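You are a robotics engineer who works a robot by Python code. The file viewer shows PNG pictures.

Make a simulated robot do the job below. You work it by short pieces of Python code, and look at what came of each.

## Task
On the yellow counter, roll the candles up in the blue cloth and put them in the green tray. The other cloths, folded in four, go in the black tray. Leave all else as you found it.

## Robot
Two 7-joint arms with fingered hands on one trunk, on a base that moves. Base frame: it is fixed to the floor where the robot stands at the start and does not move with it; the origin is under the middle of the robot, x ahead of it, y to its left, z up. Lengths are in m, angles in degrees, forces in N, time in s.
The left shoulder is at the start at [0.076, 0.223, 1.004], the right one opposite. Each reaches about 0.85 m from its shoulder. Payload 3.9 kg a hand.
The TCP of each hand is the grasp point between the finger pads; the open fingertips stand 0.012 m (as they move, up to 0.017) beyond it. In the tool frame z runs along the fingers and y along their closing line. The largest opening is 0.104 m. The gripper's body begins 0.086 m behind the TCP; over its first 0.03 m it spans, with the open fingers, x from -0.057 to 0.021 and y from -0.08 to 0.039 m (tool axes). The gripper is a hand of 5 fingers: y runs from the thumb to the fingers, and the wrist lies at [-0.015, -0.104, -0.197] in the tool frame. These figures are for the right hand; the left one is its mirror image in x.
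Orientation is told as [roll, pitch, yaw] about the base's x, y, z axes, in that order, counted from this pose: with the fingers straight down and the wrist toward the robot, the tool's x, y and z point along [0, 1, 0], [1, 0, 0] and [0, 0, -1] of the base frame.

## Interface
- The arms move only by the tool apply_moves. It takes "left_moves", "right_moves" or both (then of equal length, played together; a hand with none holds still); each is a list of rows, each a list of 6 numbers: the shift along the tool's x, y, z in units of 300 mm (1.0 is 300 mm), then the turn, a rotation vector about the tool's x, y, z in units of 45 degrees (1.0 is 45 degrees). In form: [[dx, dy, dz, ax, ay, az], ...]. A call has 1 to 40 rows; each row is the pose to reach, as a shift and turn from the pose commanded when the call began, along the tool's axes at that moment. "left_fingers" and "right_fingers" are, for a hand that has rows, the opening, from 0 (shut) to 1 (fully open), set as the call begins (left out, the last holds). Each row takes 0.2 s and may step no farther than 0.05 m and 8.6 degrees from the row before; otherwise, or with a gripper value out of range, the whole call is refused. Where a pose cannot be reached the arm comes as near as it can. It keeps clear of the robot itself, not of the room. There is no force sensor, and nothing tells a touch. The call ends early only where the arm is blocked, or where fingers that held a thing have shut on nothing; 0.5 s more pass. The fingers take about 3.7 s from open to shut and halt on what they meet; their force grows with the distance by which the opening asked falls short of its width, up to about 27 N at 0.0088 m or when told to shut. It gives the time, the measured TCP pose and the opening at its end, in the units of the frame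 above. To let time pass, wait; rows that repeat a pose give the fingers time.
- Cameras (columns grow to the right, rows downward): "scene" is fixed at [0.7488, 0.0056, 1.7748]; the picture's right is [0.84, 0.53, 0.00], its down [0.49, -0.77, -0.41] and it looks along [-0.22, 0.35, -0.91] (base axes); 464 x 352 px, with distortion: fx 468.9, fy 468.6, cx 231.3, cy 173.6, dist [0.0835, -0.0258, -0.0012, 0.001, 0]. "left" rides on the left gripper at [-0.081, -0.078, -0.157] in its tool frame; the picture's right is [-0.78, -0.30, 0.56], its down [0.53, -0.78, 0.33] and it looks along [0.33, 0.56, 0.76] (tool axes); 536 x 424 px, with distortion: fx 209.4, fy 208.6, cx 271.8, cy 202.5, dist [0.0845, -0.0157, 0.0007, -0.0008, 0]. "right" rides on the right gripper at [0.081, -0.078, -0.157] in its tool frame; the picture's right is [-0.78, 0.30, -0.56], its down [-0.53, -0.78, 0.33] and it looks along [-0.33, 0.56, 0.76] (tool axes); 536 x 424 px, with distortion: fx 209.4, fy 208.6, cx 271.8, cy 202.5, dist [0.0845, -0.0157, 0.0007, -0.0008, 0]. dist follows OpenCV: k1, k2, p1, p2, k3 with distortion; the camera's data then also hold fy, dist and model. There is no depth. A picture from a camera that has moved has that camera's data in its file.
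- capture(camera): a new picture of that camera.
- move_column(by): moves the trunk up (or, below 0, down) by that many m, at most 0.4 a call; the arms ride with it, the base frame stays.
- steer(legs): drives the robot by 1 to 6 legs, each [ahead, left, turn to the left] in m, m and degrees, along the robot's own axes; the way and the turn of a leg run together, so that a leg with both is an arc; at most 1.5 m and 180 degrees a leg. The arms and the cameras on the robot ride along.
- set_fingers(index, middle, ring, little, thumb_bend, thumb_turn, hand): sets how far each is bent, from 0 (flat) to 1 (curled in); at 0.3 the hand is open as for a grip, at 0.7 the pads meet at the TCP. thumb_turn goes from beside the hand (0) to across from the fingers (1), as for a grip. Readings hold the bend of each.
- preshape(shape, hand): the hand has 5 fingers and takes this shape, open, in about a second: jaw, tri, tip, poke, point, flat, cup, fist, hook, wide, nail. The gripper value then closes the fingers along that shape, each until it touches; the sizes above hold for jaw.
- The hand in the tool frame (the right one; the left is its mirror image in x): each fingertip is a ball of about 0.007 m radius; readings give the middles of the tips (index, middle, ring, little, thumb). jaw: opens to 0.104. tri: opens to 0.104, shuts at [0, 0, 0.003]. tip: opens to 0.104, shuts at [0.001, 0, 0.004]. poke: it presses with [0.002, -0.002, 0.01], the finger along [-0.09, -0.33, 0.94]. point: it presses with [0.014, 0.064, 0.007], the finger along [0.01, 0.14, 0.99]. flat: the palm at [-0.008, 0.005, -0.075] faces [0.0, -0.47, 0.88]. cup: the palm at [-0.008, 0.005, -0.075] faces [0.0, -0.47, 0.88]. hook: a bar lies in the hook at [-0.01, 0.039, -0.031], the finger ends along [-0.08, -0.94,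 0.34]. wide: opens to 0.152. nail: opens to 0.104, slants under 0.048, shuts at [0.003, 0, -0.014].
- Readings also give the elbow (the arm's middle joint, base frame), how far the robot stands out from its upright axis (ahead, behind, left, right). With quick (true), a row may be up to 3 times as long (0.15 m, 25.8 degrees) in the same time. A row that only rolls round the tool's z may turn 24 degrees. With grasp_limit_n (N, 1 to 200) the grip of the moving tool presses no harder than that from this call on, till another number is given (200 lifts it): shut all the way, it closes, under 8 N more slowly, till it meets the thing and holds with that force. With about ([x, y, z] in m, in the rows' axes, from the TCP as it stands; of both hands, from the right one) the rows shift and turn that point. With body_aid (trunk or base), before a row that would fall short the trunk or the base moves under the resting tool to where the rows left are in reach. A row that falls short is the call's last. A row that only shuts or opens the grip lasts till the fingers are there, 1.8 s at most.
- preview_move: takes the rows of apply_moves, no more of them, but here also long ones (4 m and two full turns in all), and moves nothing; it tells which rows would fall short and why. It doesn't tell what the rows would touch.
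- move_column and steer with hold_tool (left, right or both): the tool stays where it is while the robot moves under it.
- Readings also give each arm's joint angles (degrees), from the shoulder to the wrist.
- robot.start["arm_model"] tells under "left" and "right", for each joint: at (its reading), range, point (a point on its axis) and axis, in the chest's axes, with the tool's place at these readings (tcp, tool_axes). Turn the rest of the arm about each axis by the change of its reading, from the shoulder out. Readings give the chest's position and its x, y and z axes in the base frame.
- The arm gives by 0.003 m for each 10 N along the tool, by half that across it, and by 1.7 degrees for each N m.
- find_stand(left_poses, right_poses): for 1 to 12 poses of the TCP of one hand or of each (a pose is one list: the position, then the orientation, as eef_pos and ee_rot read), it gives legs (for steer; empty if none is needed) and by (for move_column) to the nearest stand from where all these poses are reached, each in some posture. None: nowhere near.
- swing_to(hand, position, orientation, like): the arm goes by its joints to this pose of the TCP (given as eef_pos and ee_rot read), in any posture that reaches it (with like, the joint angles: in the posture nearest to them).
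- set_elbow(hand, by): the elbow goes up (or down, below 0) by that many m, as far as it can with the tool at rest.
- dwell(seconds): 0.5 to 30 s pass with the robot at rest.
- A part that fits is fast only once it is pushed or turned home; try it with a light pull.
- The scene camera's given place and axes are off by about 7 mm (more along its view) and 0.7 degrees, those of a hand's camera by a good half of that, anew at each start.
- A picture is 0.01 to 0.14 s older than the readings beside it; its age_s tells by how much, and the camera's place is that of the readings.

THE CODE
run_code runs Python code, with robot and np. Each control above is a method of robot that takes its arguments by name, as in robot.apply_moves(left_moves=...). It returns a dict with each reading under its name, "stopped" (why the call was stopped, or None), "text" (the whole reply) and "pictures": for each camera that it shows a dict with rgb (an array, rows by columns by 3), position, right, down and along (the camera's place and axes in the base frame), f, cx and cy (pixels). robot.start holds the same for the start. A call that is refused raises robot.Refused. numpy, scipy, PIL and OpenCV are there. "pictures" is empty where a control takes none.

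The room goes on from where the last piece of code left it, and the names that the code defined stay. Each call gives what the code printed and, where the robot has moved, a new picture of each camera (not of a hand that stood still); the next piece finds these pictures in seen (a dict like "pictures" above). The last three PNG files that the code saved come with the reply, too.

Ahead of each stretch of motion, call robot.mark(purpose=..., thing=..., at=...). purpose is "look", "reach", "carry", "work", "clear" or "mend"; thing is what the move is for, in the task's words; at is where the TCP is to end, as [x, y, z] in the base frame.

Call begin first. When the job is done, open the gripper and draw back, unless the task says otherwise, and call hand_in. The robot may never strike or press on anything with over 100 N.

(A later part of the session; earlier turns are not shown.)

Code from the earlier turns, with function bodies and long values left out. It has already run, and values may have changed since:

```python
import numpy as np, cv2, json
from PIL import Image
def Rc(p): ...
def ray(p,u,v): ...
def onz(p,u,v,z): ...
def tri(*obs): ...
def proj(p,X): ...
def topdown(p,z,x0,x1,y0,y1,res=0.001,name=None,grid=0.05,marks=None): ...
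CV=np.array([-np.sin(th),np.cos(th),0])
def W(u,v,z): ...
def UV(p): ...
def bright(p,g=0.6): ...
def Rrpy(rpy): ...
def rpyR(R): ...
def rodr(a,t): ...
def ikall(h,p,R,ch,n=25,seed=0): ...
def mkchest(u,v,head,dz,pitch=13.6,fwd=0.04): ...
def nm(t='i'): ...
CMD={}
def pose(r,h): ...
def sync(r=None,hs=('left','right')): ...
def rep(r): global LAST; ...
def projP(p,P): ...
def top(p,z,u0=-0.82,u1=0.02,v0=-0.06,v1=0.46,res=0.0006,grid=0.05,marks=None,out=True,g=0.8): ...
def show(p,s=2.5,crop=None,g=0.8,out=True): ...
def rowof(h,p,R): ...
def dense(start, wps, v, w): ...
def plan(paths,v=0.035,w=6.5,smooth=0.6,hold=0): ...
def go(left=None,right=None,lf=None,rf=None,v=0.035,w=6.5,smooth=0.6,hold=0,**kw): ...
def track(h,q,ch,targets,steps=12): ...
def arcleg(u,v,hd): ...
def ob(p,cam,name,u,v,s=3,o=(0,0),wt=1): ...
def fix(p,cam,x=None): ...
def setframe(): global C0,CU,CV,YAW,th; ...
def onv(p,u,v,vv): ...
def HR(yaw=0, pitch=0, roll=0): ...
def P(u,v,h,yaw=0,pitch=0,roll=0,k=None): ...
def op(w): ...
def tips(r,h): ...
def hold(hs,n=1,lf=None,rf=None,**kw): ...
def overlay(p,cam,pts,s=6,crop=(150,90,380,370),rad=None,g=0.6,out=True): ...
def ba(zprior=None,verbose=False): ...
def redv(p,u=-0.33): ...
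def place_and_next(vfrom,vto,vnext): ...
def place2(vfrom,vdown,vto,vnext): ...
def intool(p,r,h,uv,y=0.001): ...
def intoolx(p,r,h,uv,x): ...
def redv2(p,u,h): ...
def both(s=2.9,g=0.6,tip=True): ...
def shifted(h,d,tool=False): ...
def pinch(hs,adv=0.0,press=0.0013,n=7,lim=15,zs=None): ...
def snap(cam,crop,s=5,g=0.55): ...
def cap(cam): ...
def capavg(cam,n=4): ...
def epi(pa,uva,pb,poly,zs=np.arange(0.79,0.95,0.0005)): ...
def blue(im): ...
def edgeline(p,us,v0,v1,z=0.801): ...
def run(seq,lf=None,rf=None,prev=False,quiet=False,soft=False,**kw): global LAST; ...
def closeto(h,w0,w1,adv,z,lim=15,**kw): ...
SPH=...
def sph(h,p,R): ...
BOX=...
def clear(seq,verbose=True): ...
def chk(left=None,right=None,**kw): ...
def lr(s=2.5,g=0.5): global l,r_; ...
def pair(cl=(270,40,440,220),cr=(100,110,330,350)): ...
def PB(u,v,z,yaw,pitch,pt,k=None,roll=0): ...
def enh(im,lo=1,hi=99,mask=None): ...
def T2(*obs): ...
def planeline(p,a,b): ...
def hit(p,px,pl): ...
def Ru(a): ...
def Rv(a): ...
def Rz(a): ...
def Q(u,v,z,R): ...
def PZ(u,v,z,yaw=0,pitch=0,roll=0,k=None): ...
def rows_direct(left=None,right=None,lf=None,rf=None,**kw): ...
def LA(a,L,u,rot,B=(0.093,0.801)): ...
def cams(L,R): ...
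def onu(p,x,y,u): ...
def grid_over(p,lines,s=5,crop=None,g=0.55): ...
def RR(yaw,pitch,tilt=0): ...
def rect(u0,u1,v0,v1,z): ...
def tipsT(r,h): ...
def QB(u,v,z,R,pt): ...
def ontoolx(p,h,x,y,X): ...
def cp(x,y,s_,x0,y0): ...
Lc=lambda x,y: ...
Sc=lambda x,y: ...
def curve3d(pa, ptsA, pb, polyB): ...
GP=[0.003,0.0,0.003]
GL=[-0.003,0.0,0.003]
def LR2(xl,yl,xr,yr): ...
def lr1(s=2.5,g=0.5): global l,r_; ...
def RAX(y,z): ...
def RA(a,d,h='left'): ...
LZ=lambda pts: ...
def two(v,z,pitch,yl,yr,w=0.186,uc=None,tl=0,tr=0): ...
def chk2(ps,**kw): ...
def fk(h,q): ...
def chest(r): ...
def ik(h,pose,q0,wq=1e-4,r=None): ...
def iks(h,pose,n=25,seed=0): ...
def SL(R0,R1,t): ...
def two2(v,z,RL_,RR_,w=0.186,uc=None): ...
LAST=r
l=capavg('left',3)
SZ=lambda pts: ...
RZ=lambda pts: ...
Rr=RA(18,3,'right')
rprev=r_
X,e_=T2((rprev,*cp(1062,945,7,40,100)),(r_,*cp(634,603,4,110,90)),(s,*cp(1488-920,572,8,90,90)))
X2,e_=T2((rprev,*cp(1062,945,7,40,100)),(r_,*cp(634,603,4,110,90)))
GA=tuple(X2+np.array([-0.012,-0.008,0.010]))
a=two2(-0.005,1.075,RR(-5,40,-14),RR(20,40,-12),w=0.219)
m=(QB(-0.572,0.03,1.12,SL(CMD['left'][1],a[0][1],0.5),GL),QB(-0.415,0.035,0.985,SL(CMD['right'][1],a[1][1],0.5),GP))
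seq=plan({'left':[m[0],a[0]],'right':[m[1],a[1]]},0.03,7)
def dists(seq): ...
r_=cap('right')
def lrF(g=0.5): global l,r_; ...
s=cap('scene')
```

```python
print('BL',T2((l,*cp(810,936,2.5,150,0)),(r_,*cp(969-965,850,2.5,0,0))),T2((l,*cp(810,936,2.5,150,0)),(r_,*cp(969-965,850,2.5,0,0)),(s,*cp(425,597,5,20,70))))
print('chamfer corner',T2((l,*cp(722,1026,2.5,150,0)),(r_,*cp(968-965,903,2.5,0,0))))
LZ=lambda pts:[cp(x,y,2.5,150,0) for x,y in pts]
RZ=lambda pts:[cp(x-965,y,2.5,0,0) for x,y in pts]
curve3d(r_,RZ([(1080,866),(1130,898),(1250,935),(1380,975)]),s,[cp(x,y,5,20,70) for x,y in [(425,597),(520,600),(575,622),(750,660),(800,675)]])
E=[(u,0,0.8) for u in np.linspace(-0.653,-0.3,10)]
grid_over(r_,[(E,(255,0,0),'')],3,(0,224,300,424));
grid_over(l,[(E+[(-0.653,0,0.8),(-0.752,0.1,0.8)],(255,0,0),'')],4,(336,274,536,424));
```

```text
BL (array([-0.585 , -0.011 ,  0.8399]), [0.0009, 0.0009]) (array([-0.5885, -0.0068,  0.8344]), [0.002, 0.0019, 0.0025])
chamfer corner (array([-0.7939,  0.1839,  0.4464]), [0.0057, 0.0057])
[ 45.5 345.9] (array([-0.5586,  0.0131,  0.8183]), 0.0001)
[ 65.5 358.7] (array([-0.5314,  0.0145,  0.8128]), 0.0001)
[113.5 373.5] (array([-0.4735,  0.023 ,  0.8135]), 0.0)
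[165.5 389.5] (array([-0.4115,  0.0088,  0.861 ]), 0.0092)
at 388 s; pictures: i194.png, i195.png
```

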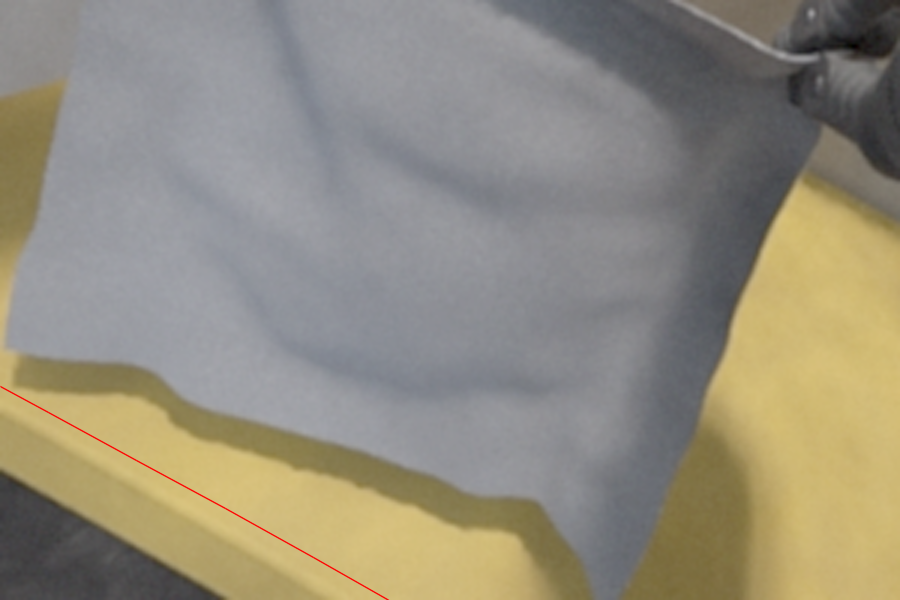

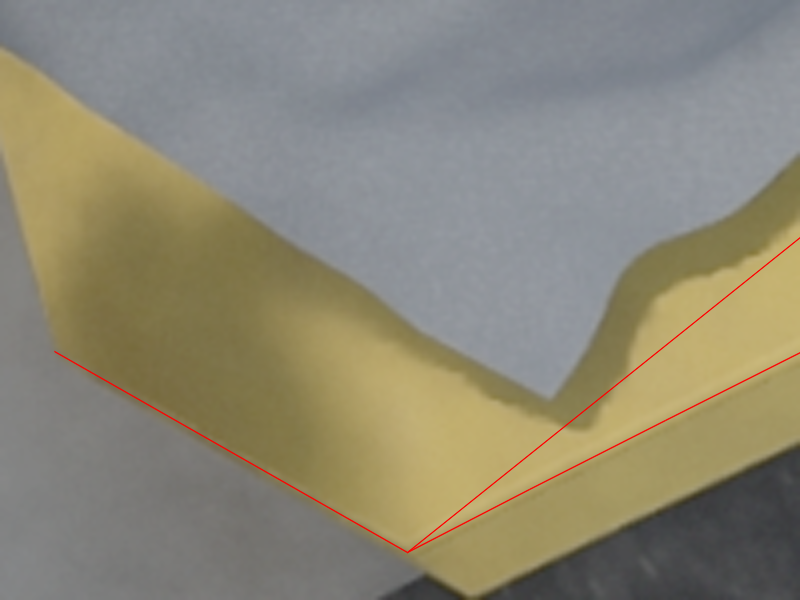

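```python
for u in (-0.58,-0.48):
  for yaw,pt in ((-45,55),(-30,55)):
    print(u,yaw,pt);iks('right',QB(u,-0.012,0.805,RR(yaw,pt),GP),10)
print(SPH.round(3))
for pt in (45,55,65,75):
    X,rad=sph('right',*QB(-0.48,-0.012,0.803,RR(-45,pt),GP))
    lo,hi=map(np.array,BOX['counter']);d=np.linalg.norm(np.maximum(0,np.maximum(lo-X,X-hi)),axis=1)-rad;print(pt,d.round(3))
```

```text
-0.58 -45 55
[  6 -18 -51  56 -98 -94 106] [-0.51 -0.37  0.94]
[   3  -21  -44   56 -105  -90  107] [-0.52 -0.38  0.94]
[  18  -12  -74   56  -72 -109  107] [-0.47 -0.31  0.94]
[  25  -11  -86   56  -58 -115  111] [-0.46 -0.28  0.95]
[  1 -23 -38  56  68  87 -72] [-0.54 -0.39  0.95]
-0.58 -30 55
[  3  -6 -58  71 -94 -83 103] [-0.45 -0.39  0.92]
[  -1   -9  -51   71 -101  -78  103] [-0.46 -0.41  0.92]
[ 13  -1 -74  71 -78 -95 103] [-0.42 -0.34  0.92]
[  24    0  -90   71  -62 -106  107] [-0.4  -0.29  0.94]
[-13 -23 -26  71  48  60 -67] [-0.54 -0.46  0.95]
-0.48 -45 55
[  2  -3 -48  75 -93 -88 102] [-0.43 -0.4   0.92]
[  -2   -7  -40   75 -101  -82  103] [-0.45 -0.42  0.92]
[  12    4  -65   75  -77 -101  103] [-0.39 -0.35  0.92]
[  25    7  -86   75  -56 -115  109] [-0.36 -0.28  0.95]
[-11 -23 -17  75  52  64 -69] [-0.54 -0.45  0.94]
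-0.48 -30 55
[ -6   3 -43  85 -98 -69 103] [-0.39 -0.44  0.91]
[ -1   8 -52  85 -90 -77 102] [-0.37 -0.42  0.91]
[  7  13 -65  85 -80 -87 103] [-0.34 -0.38  0.92]
[  22   17  -85   85  -64 -102  108] [-0.31 -0.31  0.94]
[-19 -23 -10  85  36  42 -57] [-0.54 -0.49  0.95]
[[-0.015 -0.104 -0.197  0.068]
 [-0.015 -0.07  -0.15   0.042]
 [-0.017 -0.03  -0.11   0.042]
 [-0.003  0.012 -0.075  0.027]
 [-0.035  0.012 -0.075  0.027]
 [ 0.086 -0.086 -0.168  0.027]
 [ 0.04  -0.085 -0.165  0.015]
 [ 0.005  0.028 -0.03   0.014]
 [-0.04   0.028 -0.035  0.014]
 [ 0.    -0.035 -0.04   0.018]]
45 [0.122 0.108 0.073 0.056 0.071 0.076 0.113 0.034 0.055 0.036]
55 [0.118 0.104 0.07  0.054 0.071 0.065 0.106 0.034 0.057 0.035]
65 [0.116 0.102 0.068 0.051 0.07  0.062 0.104 0.034 0.059 0.034]
75 [0.114 0.1   0.067 0.049 0.069 0.06  0.102 0.034 0.061 0.032]
at 388 s; pictures: none, as the robot has not moved
```

```python
Wd=0.219
def cur(v,z,uc,pitch=42,yl=-5,yr=15,tl=-12,tr=-10,w=None): return two2(v,z,RR(yl,pitch,tl),RR(yr,pitch,tr),w=w or Wd,uc=uc)
ps=[cur(-0.032,1.045,-0.46,42,yr=20),cur(-0.032,0.96,-0.43,44,yr=18),cur(0.0,0.915,-0.43,44),cur(0.09,0.868,-0.43,42,tl=-8,tr=-8),cur(0.192,0.845,-0.43,40,tl=-6,tr=-6)]
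chk2(ps,v=0.025)
for h,k in(('left',0),('right',1)):
    q=LAST[h+'_joint angles']
    for p_ in ps:
        q,e_,el=ik(h,p_[k],q);print(h,q.round(),round(e_,4),el.round(2))
```

```text
clear {}
19 rows every row is in reach
left 
left [  32.    6.  -73.  129.  135.  105. -136.] 0.0 [-0.84 -0.2   0.97]
left [  28.    8.  -80.  115.  129.   96. -121.] 0.0 [-0.85 -0.22  0.95]
left [  28.    9.  -80.  106.  130.   89. -113.] 0.0 [-0.86 -0.22  0.96]
left [  32.    9.  -74.   89.  135.   74. -101.] 0.0 [-0.86 -0.2   0.97]
left [ 41.   4. -70.  65. 140.  58. -94.] 0.0 [-0.82 -0.16  1.  ]
right [-17.  38.  15. 134.  61. -34.  -5.] 0.0 [-0.2  -0.5   0.99]
right [-23.  30.  14. 122.  84. -26. -40.] 0.0001 [-0.24 -0.53  0.97]
right [-17.  26.   8. 113.  83. -23. -46.] 0.0 [-0.26 -0.5   0.96]
right [  1.  22.   0.  92.  83. -24. -54.] 0.0 [-0.27 -0.41  0.94]
right [ 21.  17.  -3.  67.  86. -27. -66.] 0.0 [-0.29 -0.3   0.95]
at 388 s; pictures: scene
```

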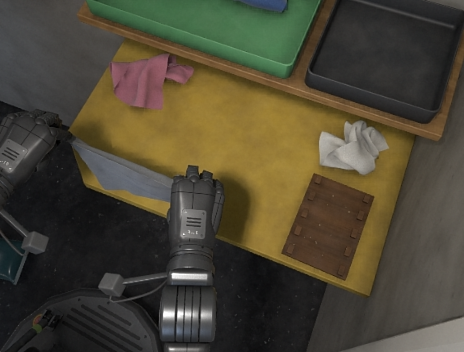

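```python
ps=[cur(-0.036,1.062,-0.47,42,yr=20),cur(-0.036,0.96,-0.435,44,yr=18),cur(0.0,0.912,-0.43,44),cur(0.09,0.868,-0.43,42,tl=-8,tr=-8),cur(0.190,0.845,-0.43,40,tl=-6,tr=-6)]
ps[0]=tuple(x+(0.5,) for x in ps[0])
def go2(ps,**kw): return go(left=[p[0] for p in ps],right=[p[1] for p in ps],**kw)
robot.mark(purpose='work',thing='grey cloth',at=list(map(float,ps[-1][1][0])))
r=go2(ps,v=0.025)
lrF(); s=cap('scene'); top(s,0.803,-0.65,-0.2,-0.08,0.28,res=0.0004)
```

```text
t 392.4 stopped None
  left uvz [-0.5428  0.1884  0.8474] rot [7.9, -39.3, 91.4] w 0.0 elb [-0.83 -0.17  0.99] q [39, 4, -68, 67, 138, 58, -95]
  right uvz [-0.3189  0.1894  0.848 ] rot [7.9, -41.4, 111.4] w 0.0 elb [-0.18 -0.28  1.05] q [39, 42, -62, 69, 65, 11, 0]
at 392 s; pictures: scene, right, left, i196.png, top197.png
```

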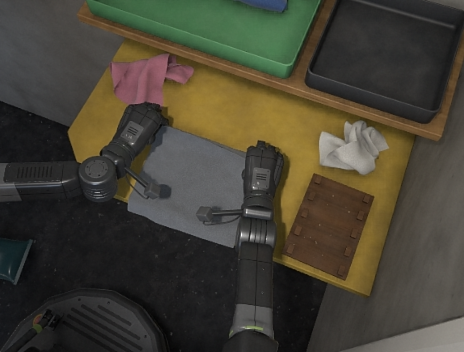

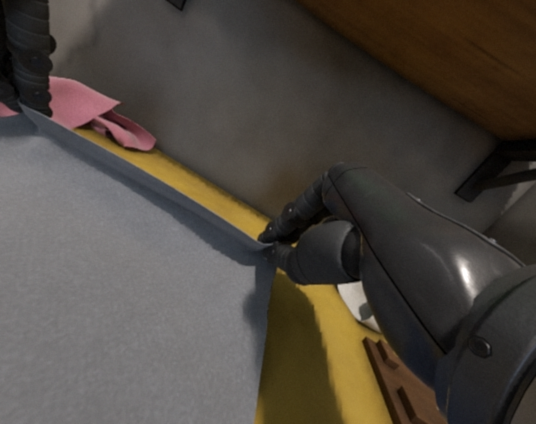

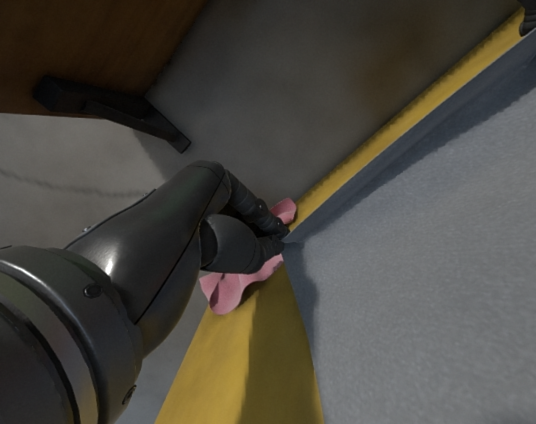

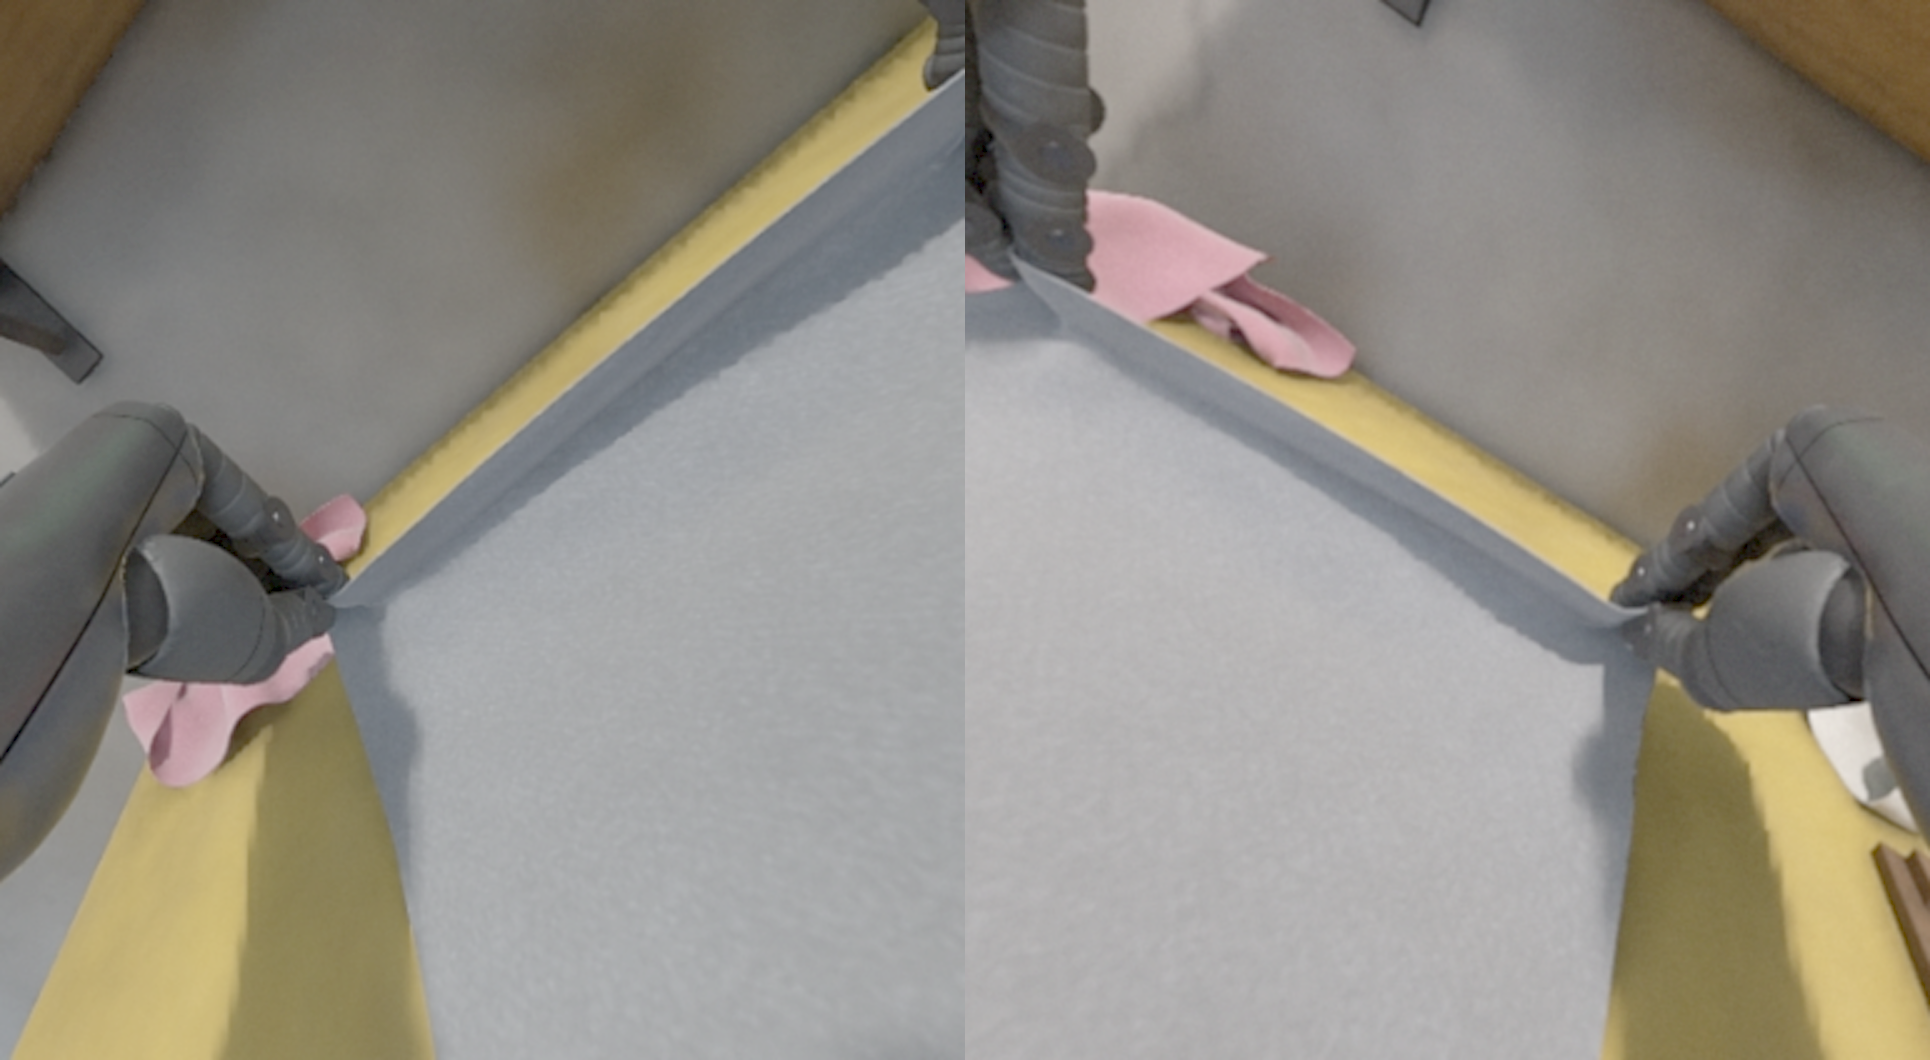

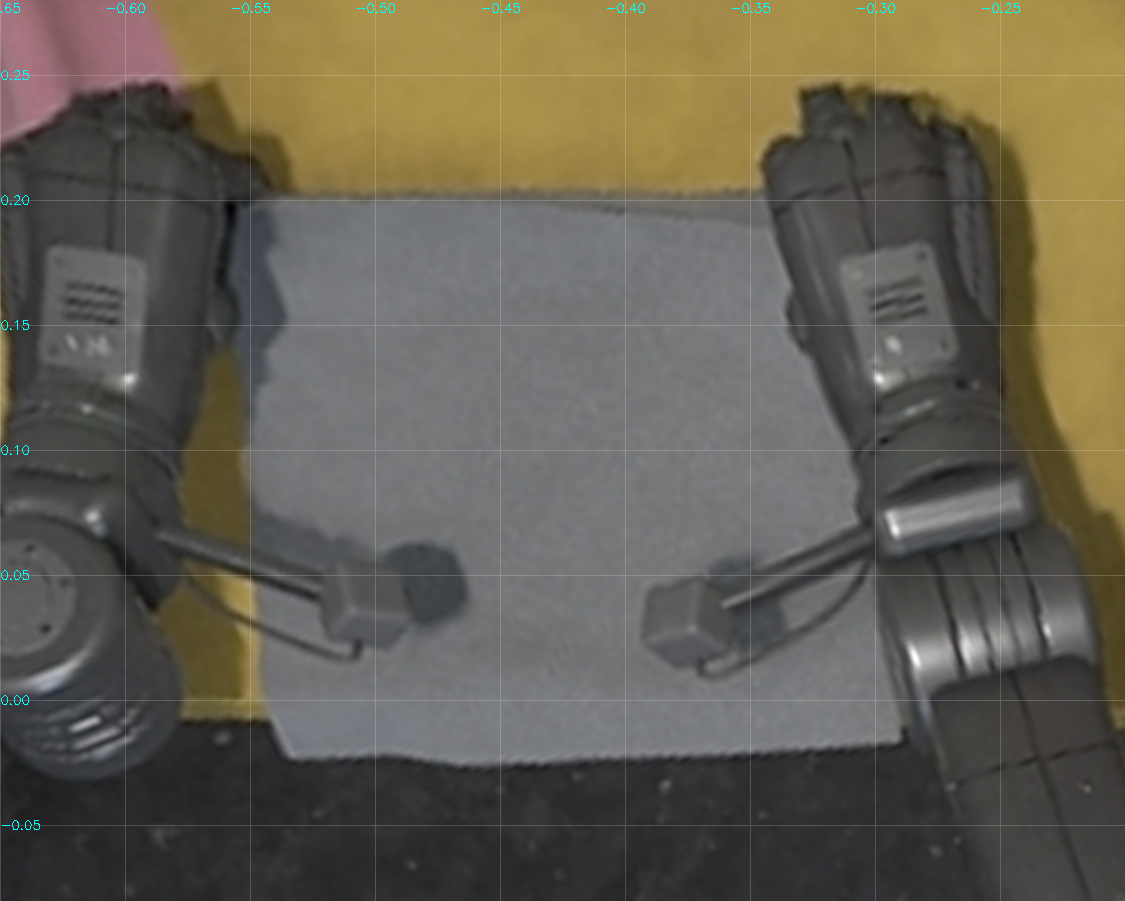

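```python
def curd(v,z,uc,dv=0,**kw):
    a_,b_=cur(v,z,uc,**kw);return (a_[0]-CV*dv/2,a_[1]),(b_[0]+CV*dv/2,b_[1])
ps=[cur(0.165,0.878,-0.429,42,tl=-6,tr=-6),curd(0.09,0.892,-0.427,0.003,pitch=46,tl=-4,tr=-4),curd(0.02,0.862,-0.425,0.005,pitch=52,tl=0,tr=0,yr=10),curd(-0.012,0.819,-0.424,0.006,pitch=55,tl=0,tr=0,yr=8)]
chk2(ps,v=0.022)
robot.mark(purpose='work',thing='grey cloth',at=list(map(float,ps[-1][1][0])))
r=go2(ps,v=0.022)
lrF(); s=cap('scene'); top(s,0.803,-0.65,-0.2,-0.08,0.28,res=0.0004)
```

```text
clear {}
14 rows every row is in reach
left 
t 396.2 stopped None
  left uvz [-0.5368 -0.0186  0.821 ] rot [-0.1, -54.8, 96.4] w 0.0 elb [-0.86 -0.27  0.93] q [18, 8, -84, 83, 105, 80, -77]
  right uvz [-0.313  -0.0107  0.8217] rot [0.4, -55.2, 109.2] w 0.0 elb [-0.19 -0.48  1.  ] q [-12, 44, -28, 94, 58, 31, -22]
at 396 s; pictures: scene, right, left, i198.png, top199.png
```

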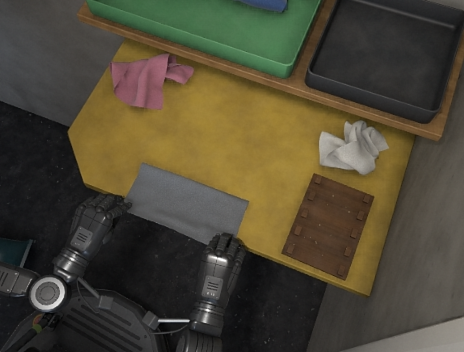

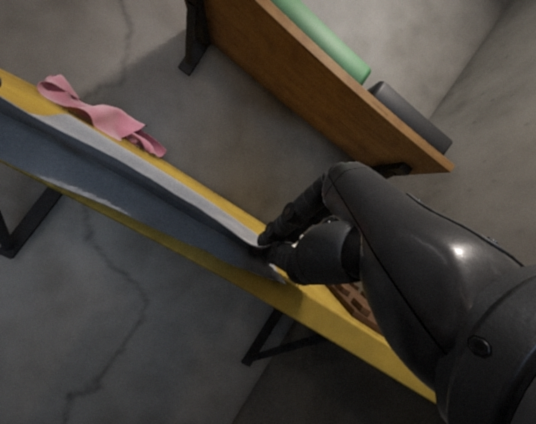

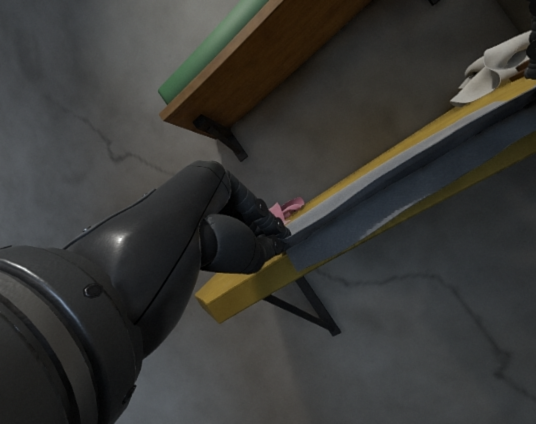

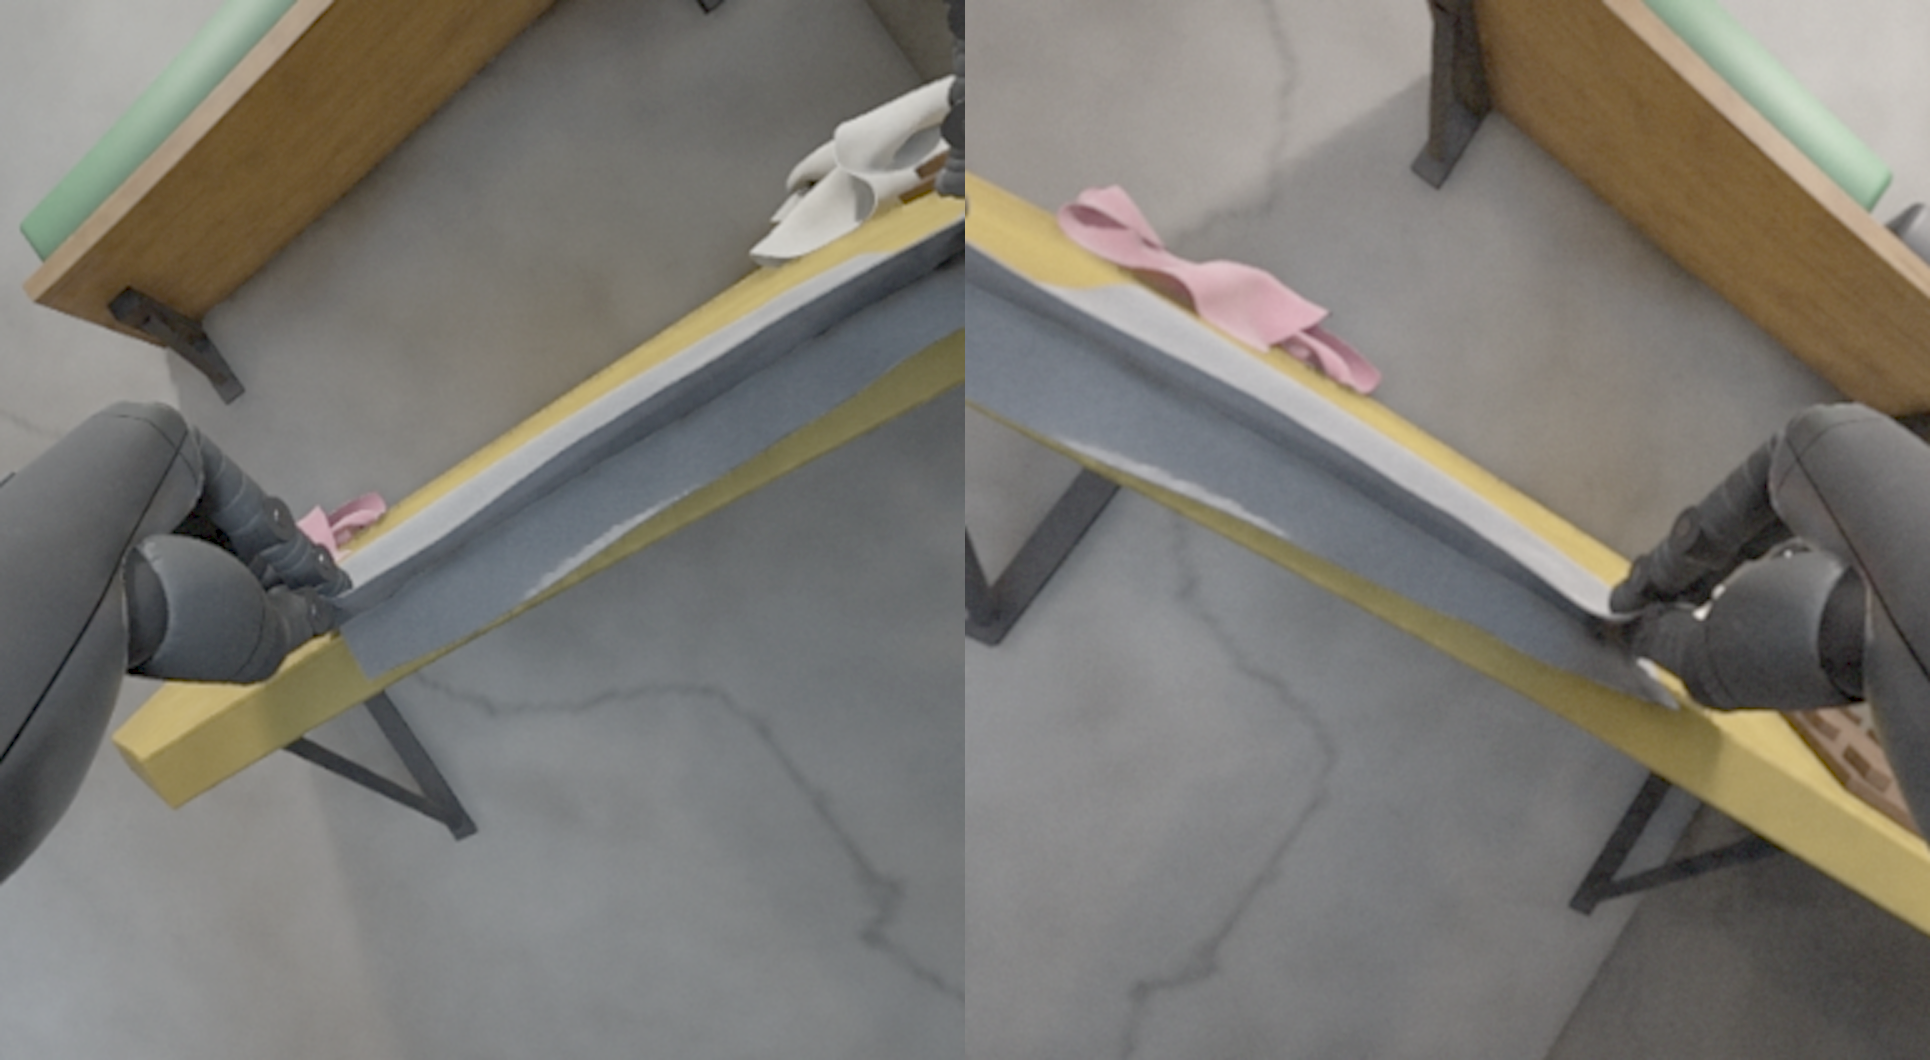

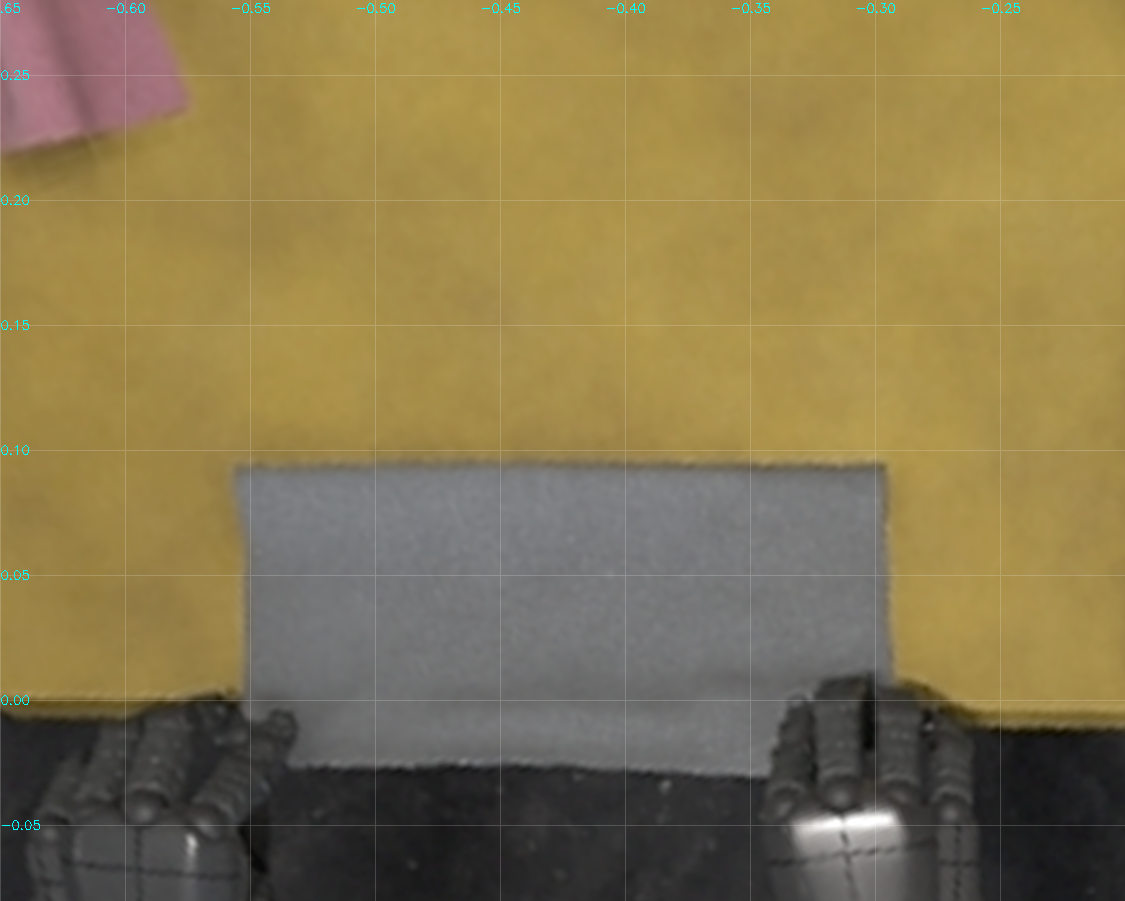

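```python
l=capavg('left',3);r_=capavg('right',3)
show(l,10,(250,200,400,300),0.4)
show(r_,10,(200,200,330,310),0.4)
for v in (-0.005,-0.01,-0.015,-0.02,-0.025):
    o,d=ray(l,*cp(370,680,2.5,150,0));a_=UV(o);b_=UV(o+d)-a_;t_=(v-a_[1])/b_[1];print(v,(a_+t_*b_).round(4))
print(UV(l['position']),UV(r_['position']))
```

```text
-0.005 [-0.5408 -0.005   0.7822]
-0.01 [-0.5391 -0.01    0.7839]
-0.015 [-0.5373 -0.015   0.7856]
-0.02 [-0.5356 -0.02    0.7872]
-0.025 [-0.5339 -0.025   0.7889]
[-0.4732 -0.2002  0.8483] [-0.3717 -0.1934  0.8474]
at 396 s; pictures: im200.png, im201.png
```

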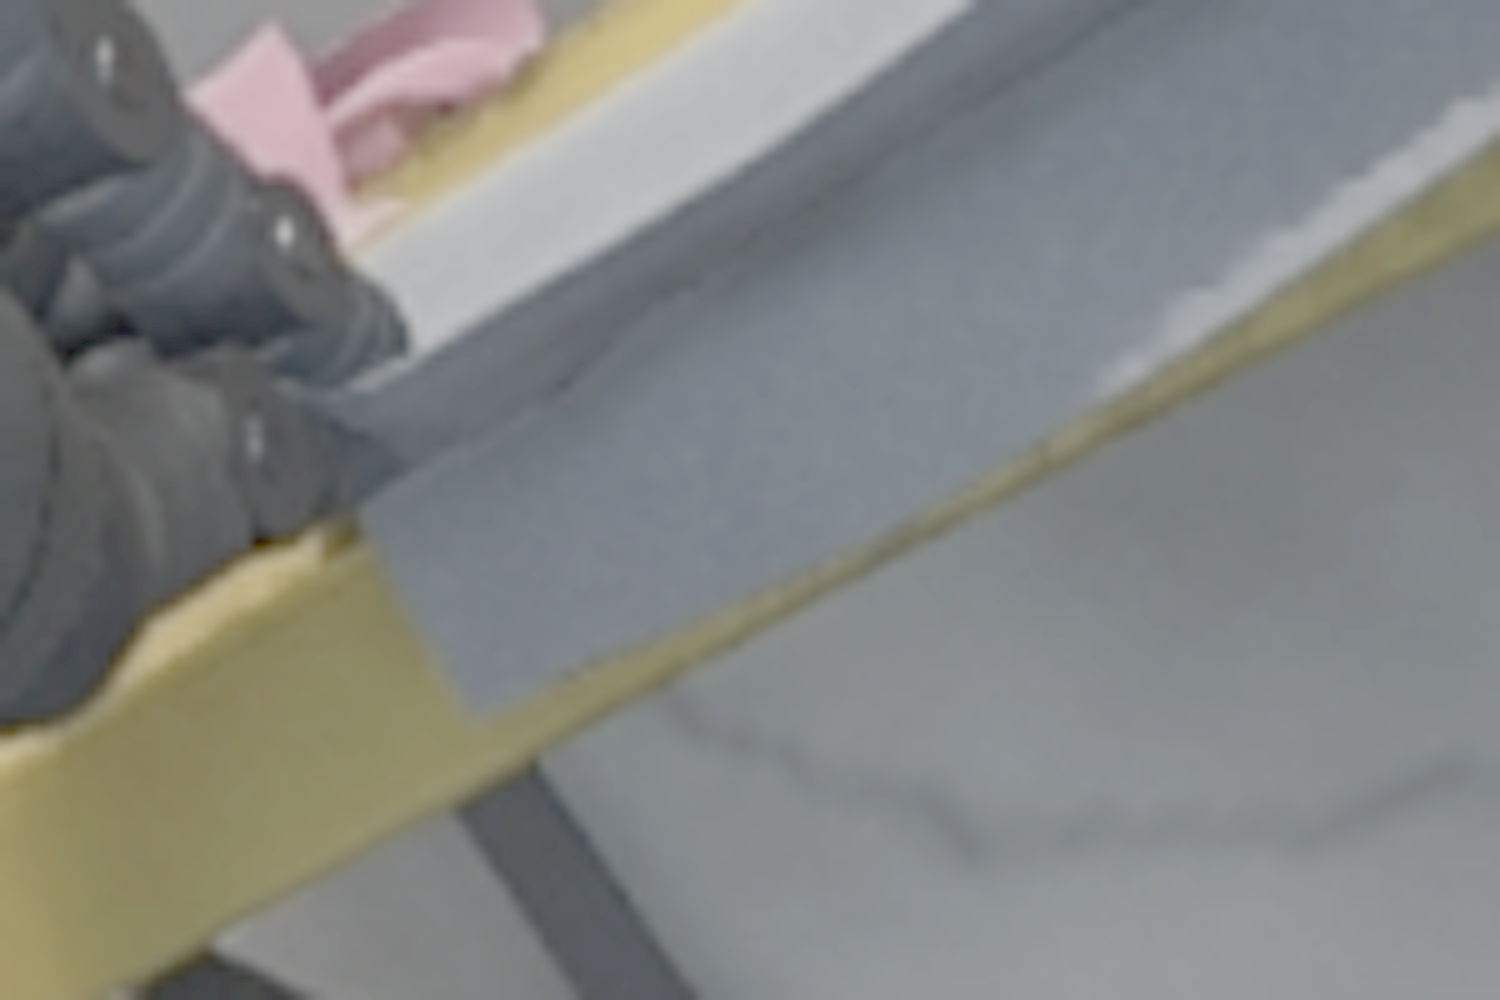

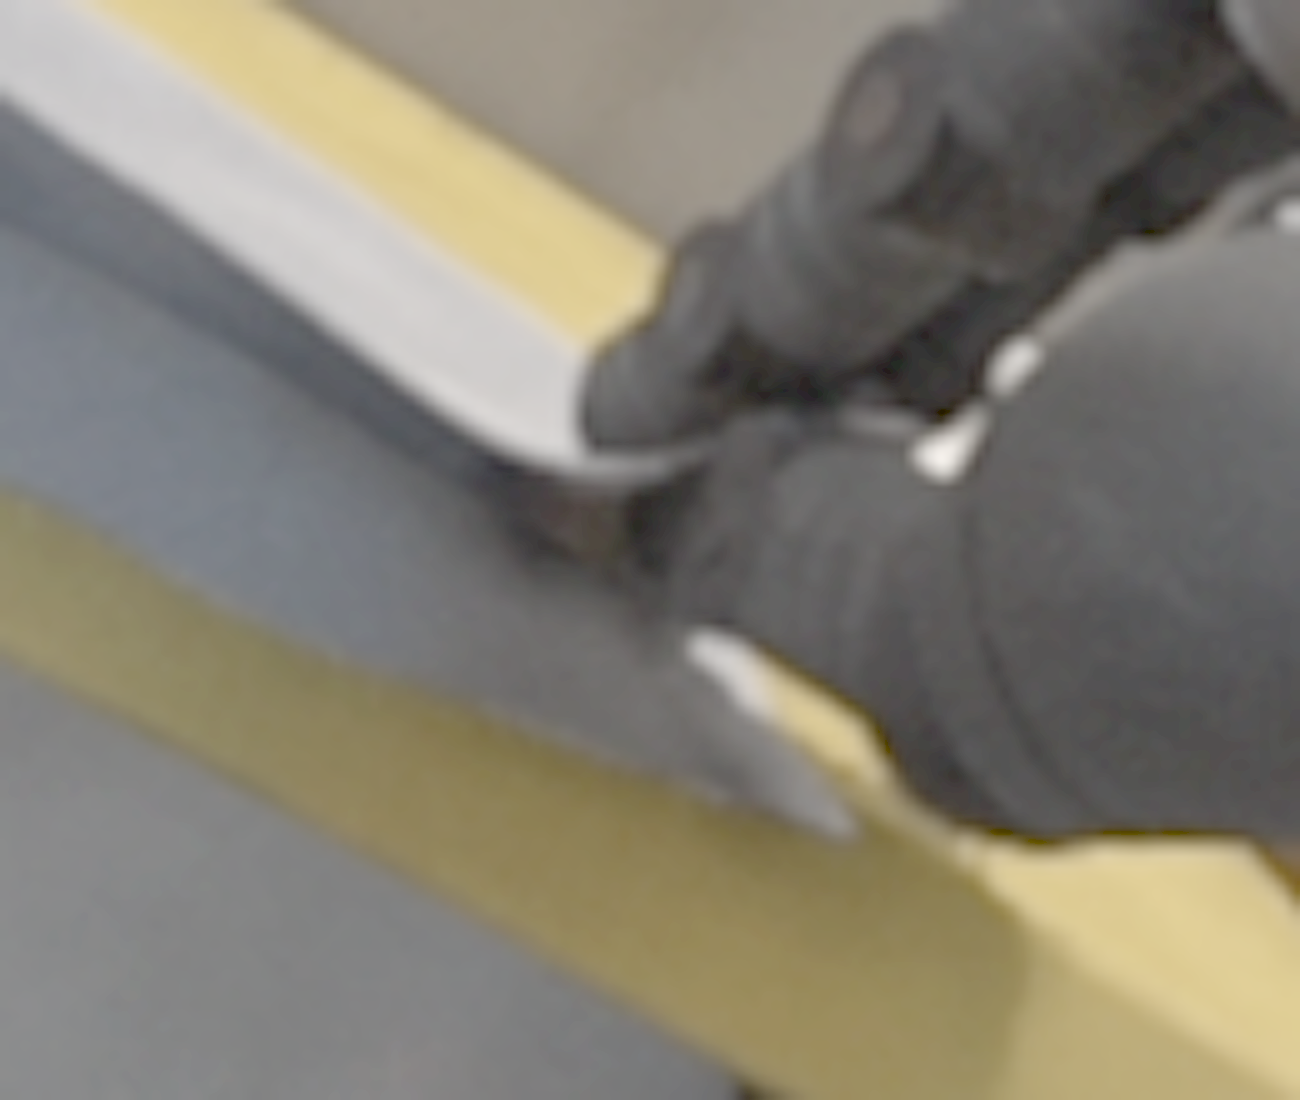

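```python
L0=CMD['left'];R0=CMD['right']
Rw=RA(0,25)
Rp=RR(-38,66)
lp=[L0+(1,),shifted('left',(-0.004,-0.004,0.0))+(0.08,),shifted('left',(-0.015,-0.035,0.004))+(0.6,),QB(-0.62,-0.03,0.90,SL(L0[1],Rw,0.45),GL),QB(-0.68,0.06,0.98,Rw,GL)]
rp=[R0+(1,),shifted('right',(0.004,-0.004,0.0))+(0.08,),shifted('right',(0.008,-0.04,0.002))+(0.6,),QB(-0.40,-0.062,0.81,SL(R0[1],Rp,0.35),GP),QB(-0.555,-0.052,0.792,Rp,GP)]
chk(left=lp,right=rp,w=7)
for h,pp in(('left',lp),('right',rp)):
    q=LAST[h+'_joint angles']
    for p_ in pp[2:]:
        q,e_,el=ik(h,p_,q);print(h,q.round(),round(e_,4),el.round(2))
```

```text
clear {}
18 rows every row is in reach
left 
left [ 15.  11. -85.  88. 103.  83. -78.] 0.0 [-0.88 -0.29  0.93]
left [ 22.  40. -76. 124. 137.  63. -67.] 0.0 [-1.03 -0.26  1.  ]
left [ 59.  61. -89. 111. 164.   9. -21.] 0.0001 [-1.1  -0.21  1.15]
right [-19.  47. -26.  98.  58.  35. -22.] 0.0 [-0.17 -0.51  1.02]
right [-24.  19. -25.  99.  58.  40. -49.] 0.0 [-0.31 -0.54  0.95]
right [ -9. -20. -30.  57.  46.  83. -58.] 0.0001 [-0.52 -0.44  0.94]
at 396 s; pictures: scene
```

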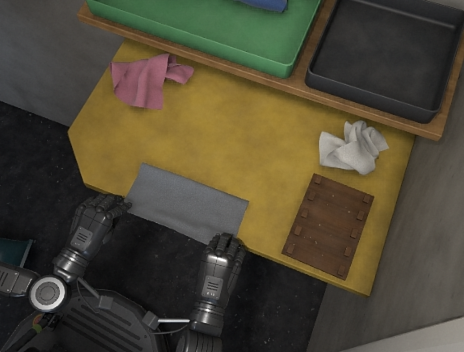

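```python
robot.mark(purpose='reach',thing='grey cloth',at=list(map(float,QB(-0.535,-0.01,0.80,Rp,GP)[0])))
r=go(left=lp,right=rp,w=7,lf=op(0.024),rf=op(0.03),soft=True)
lrF(); s=cap('scene'); top(s,0.80,-0.68,-0.25,-0.12,0.16,res=0.0004)
```

```text
t 402.2 stopped None
  left uvz [-0.6846  0.0585  0.9788] rot [-65.2, 0.0, 101.3] w 0.0251 elb [-1.11 -0.2   1.15] q [59, 62, -89, 112, 164, 10, -22]
  right uvz [-0.5568 -0.0559  0.7942] rot [0.0, -66.1, 63.5] w 0.0298 elb [-0.44 -0.36  0.92] q [10, -5, -74, 58, 92, 107, -68]
at 402 s; pictures: scene, right, left, i202.png, top203.png
```

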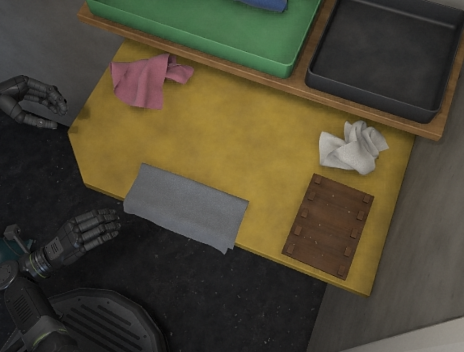

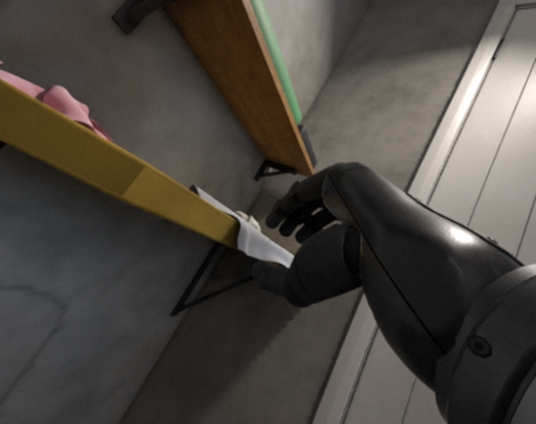

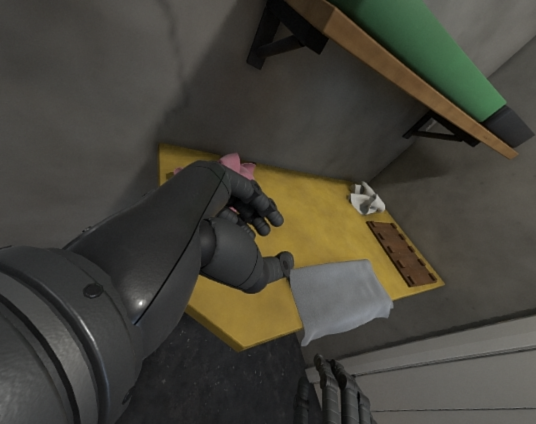

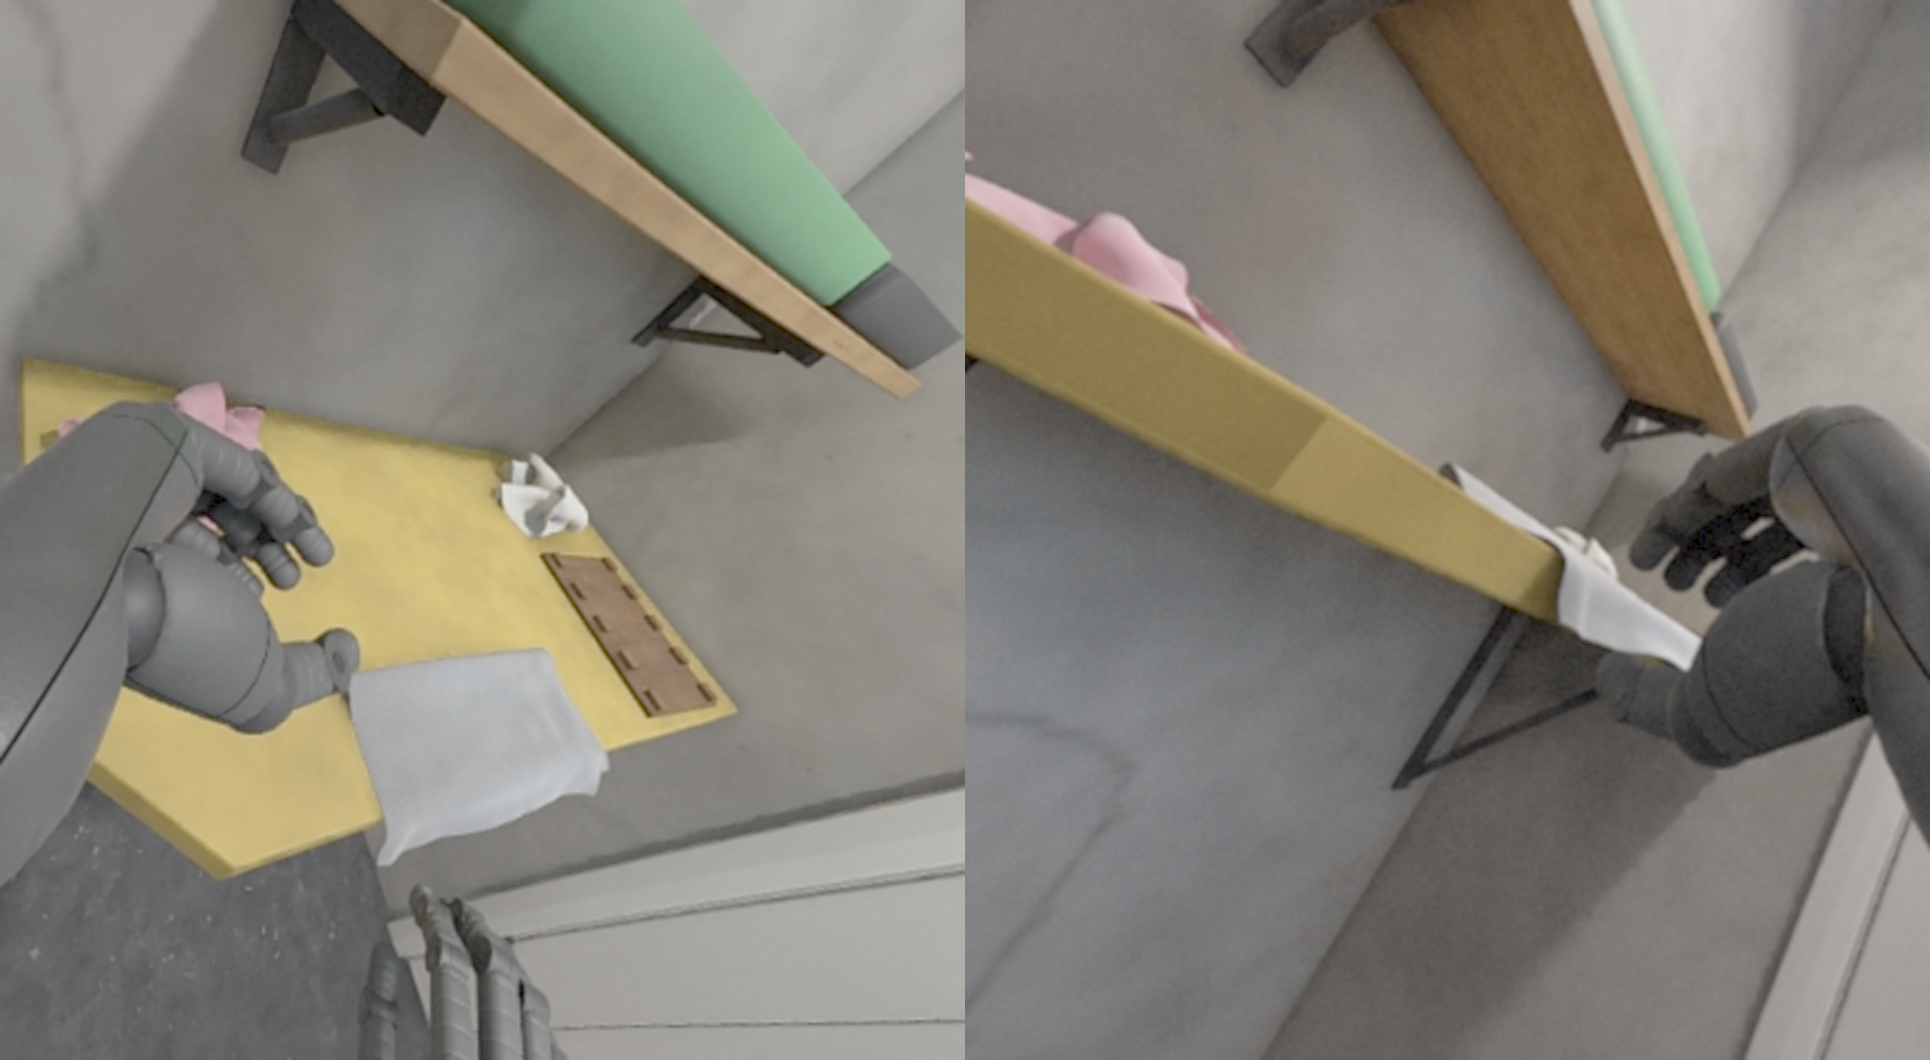

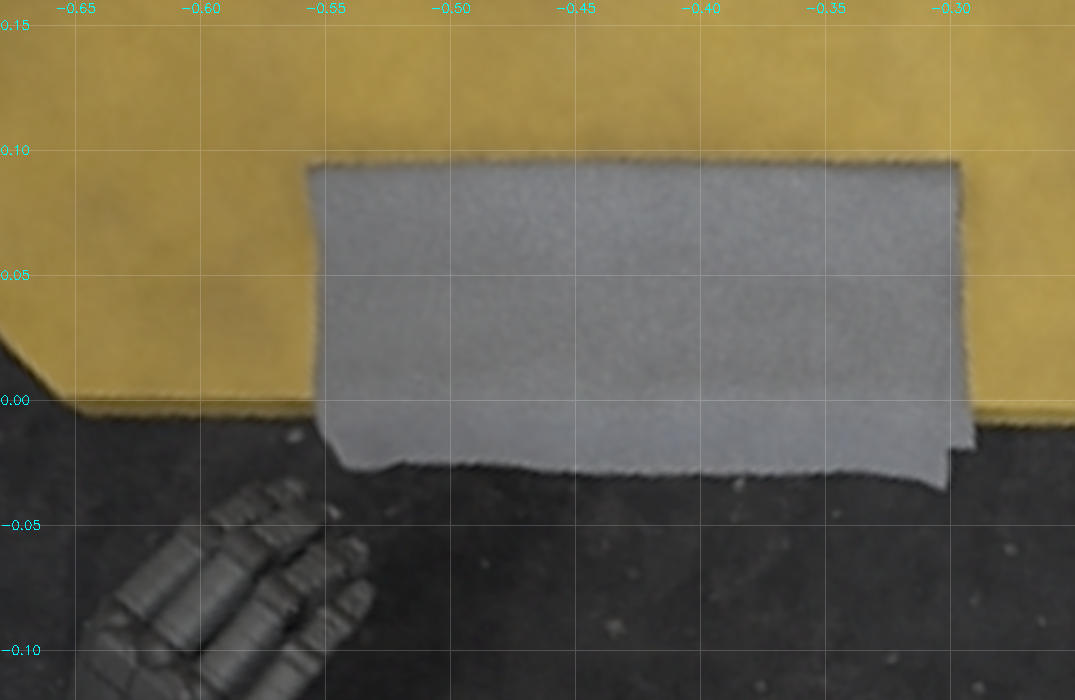

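```python
r_=capavg('right',4);l=capavg('left',3)
show(r_,11,(180,175,320,295),0.42)
show(l,12,(280,290,370,380),0.5)
print(LR2(381,864,1562,622))
print(np.round([UV(t) for t in tips(LAST,'right')],4))
```

```text
(array([-0.5417, -0.0184,  0.7729]), [0.0019, 0.0019])
[[-0.5542 -0.042   0.8129]
 [-0.5405 -0.053   0.8127]
 [-0.529  -0.065   0.815 ]
 [-0.5247 -0.083   0.8235]
 [-0.5603 -0.0617  0.7724]]
at 402 s; pictures: im204.png, im205.png
```

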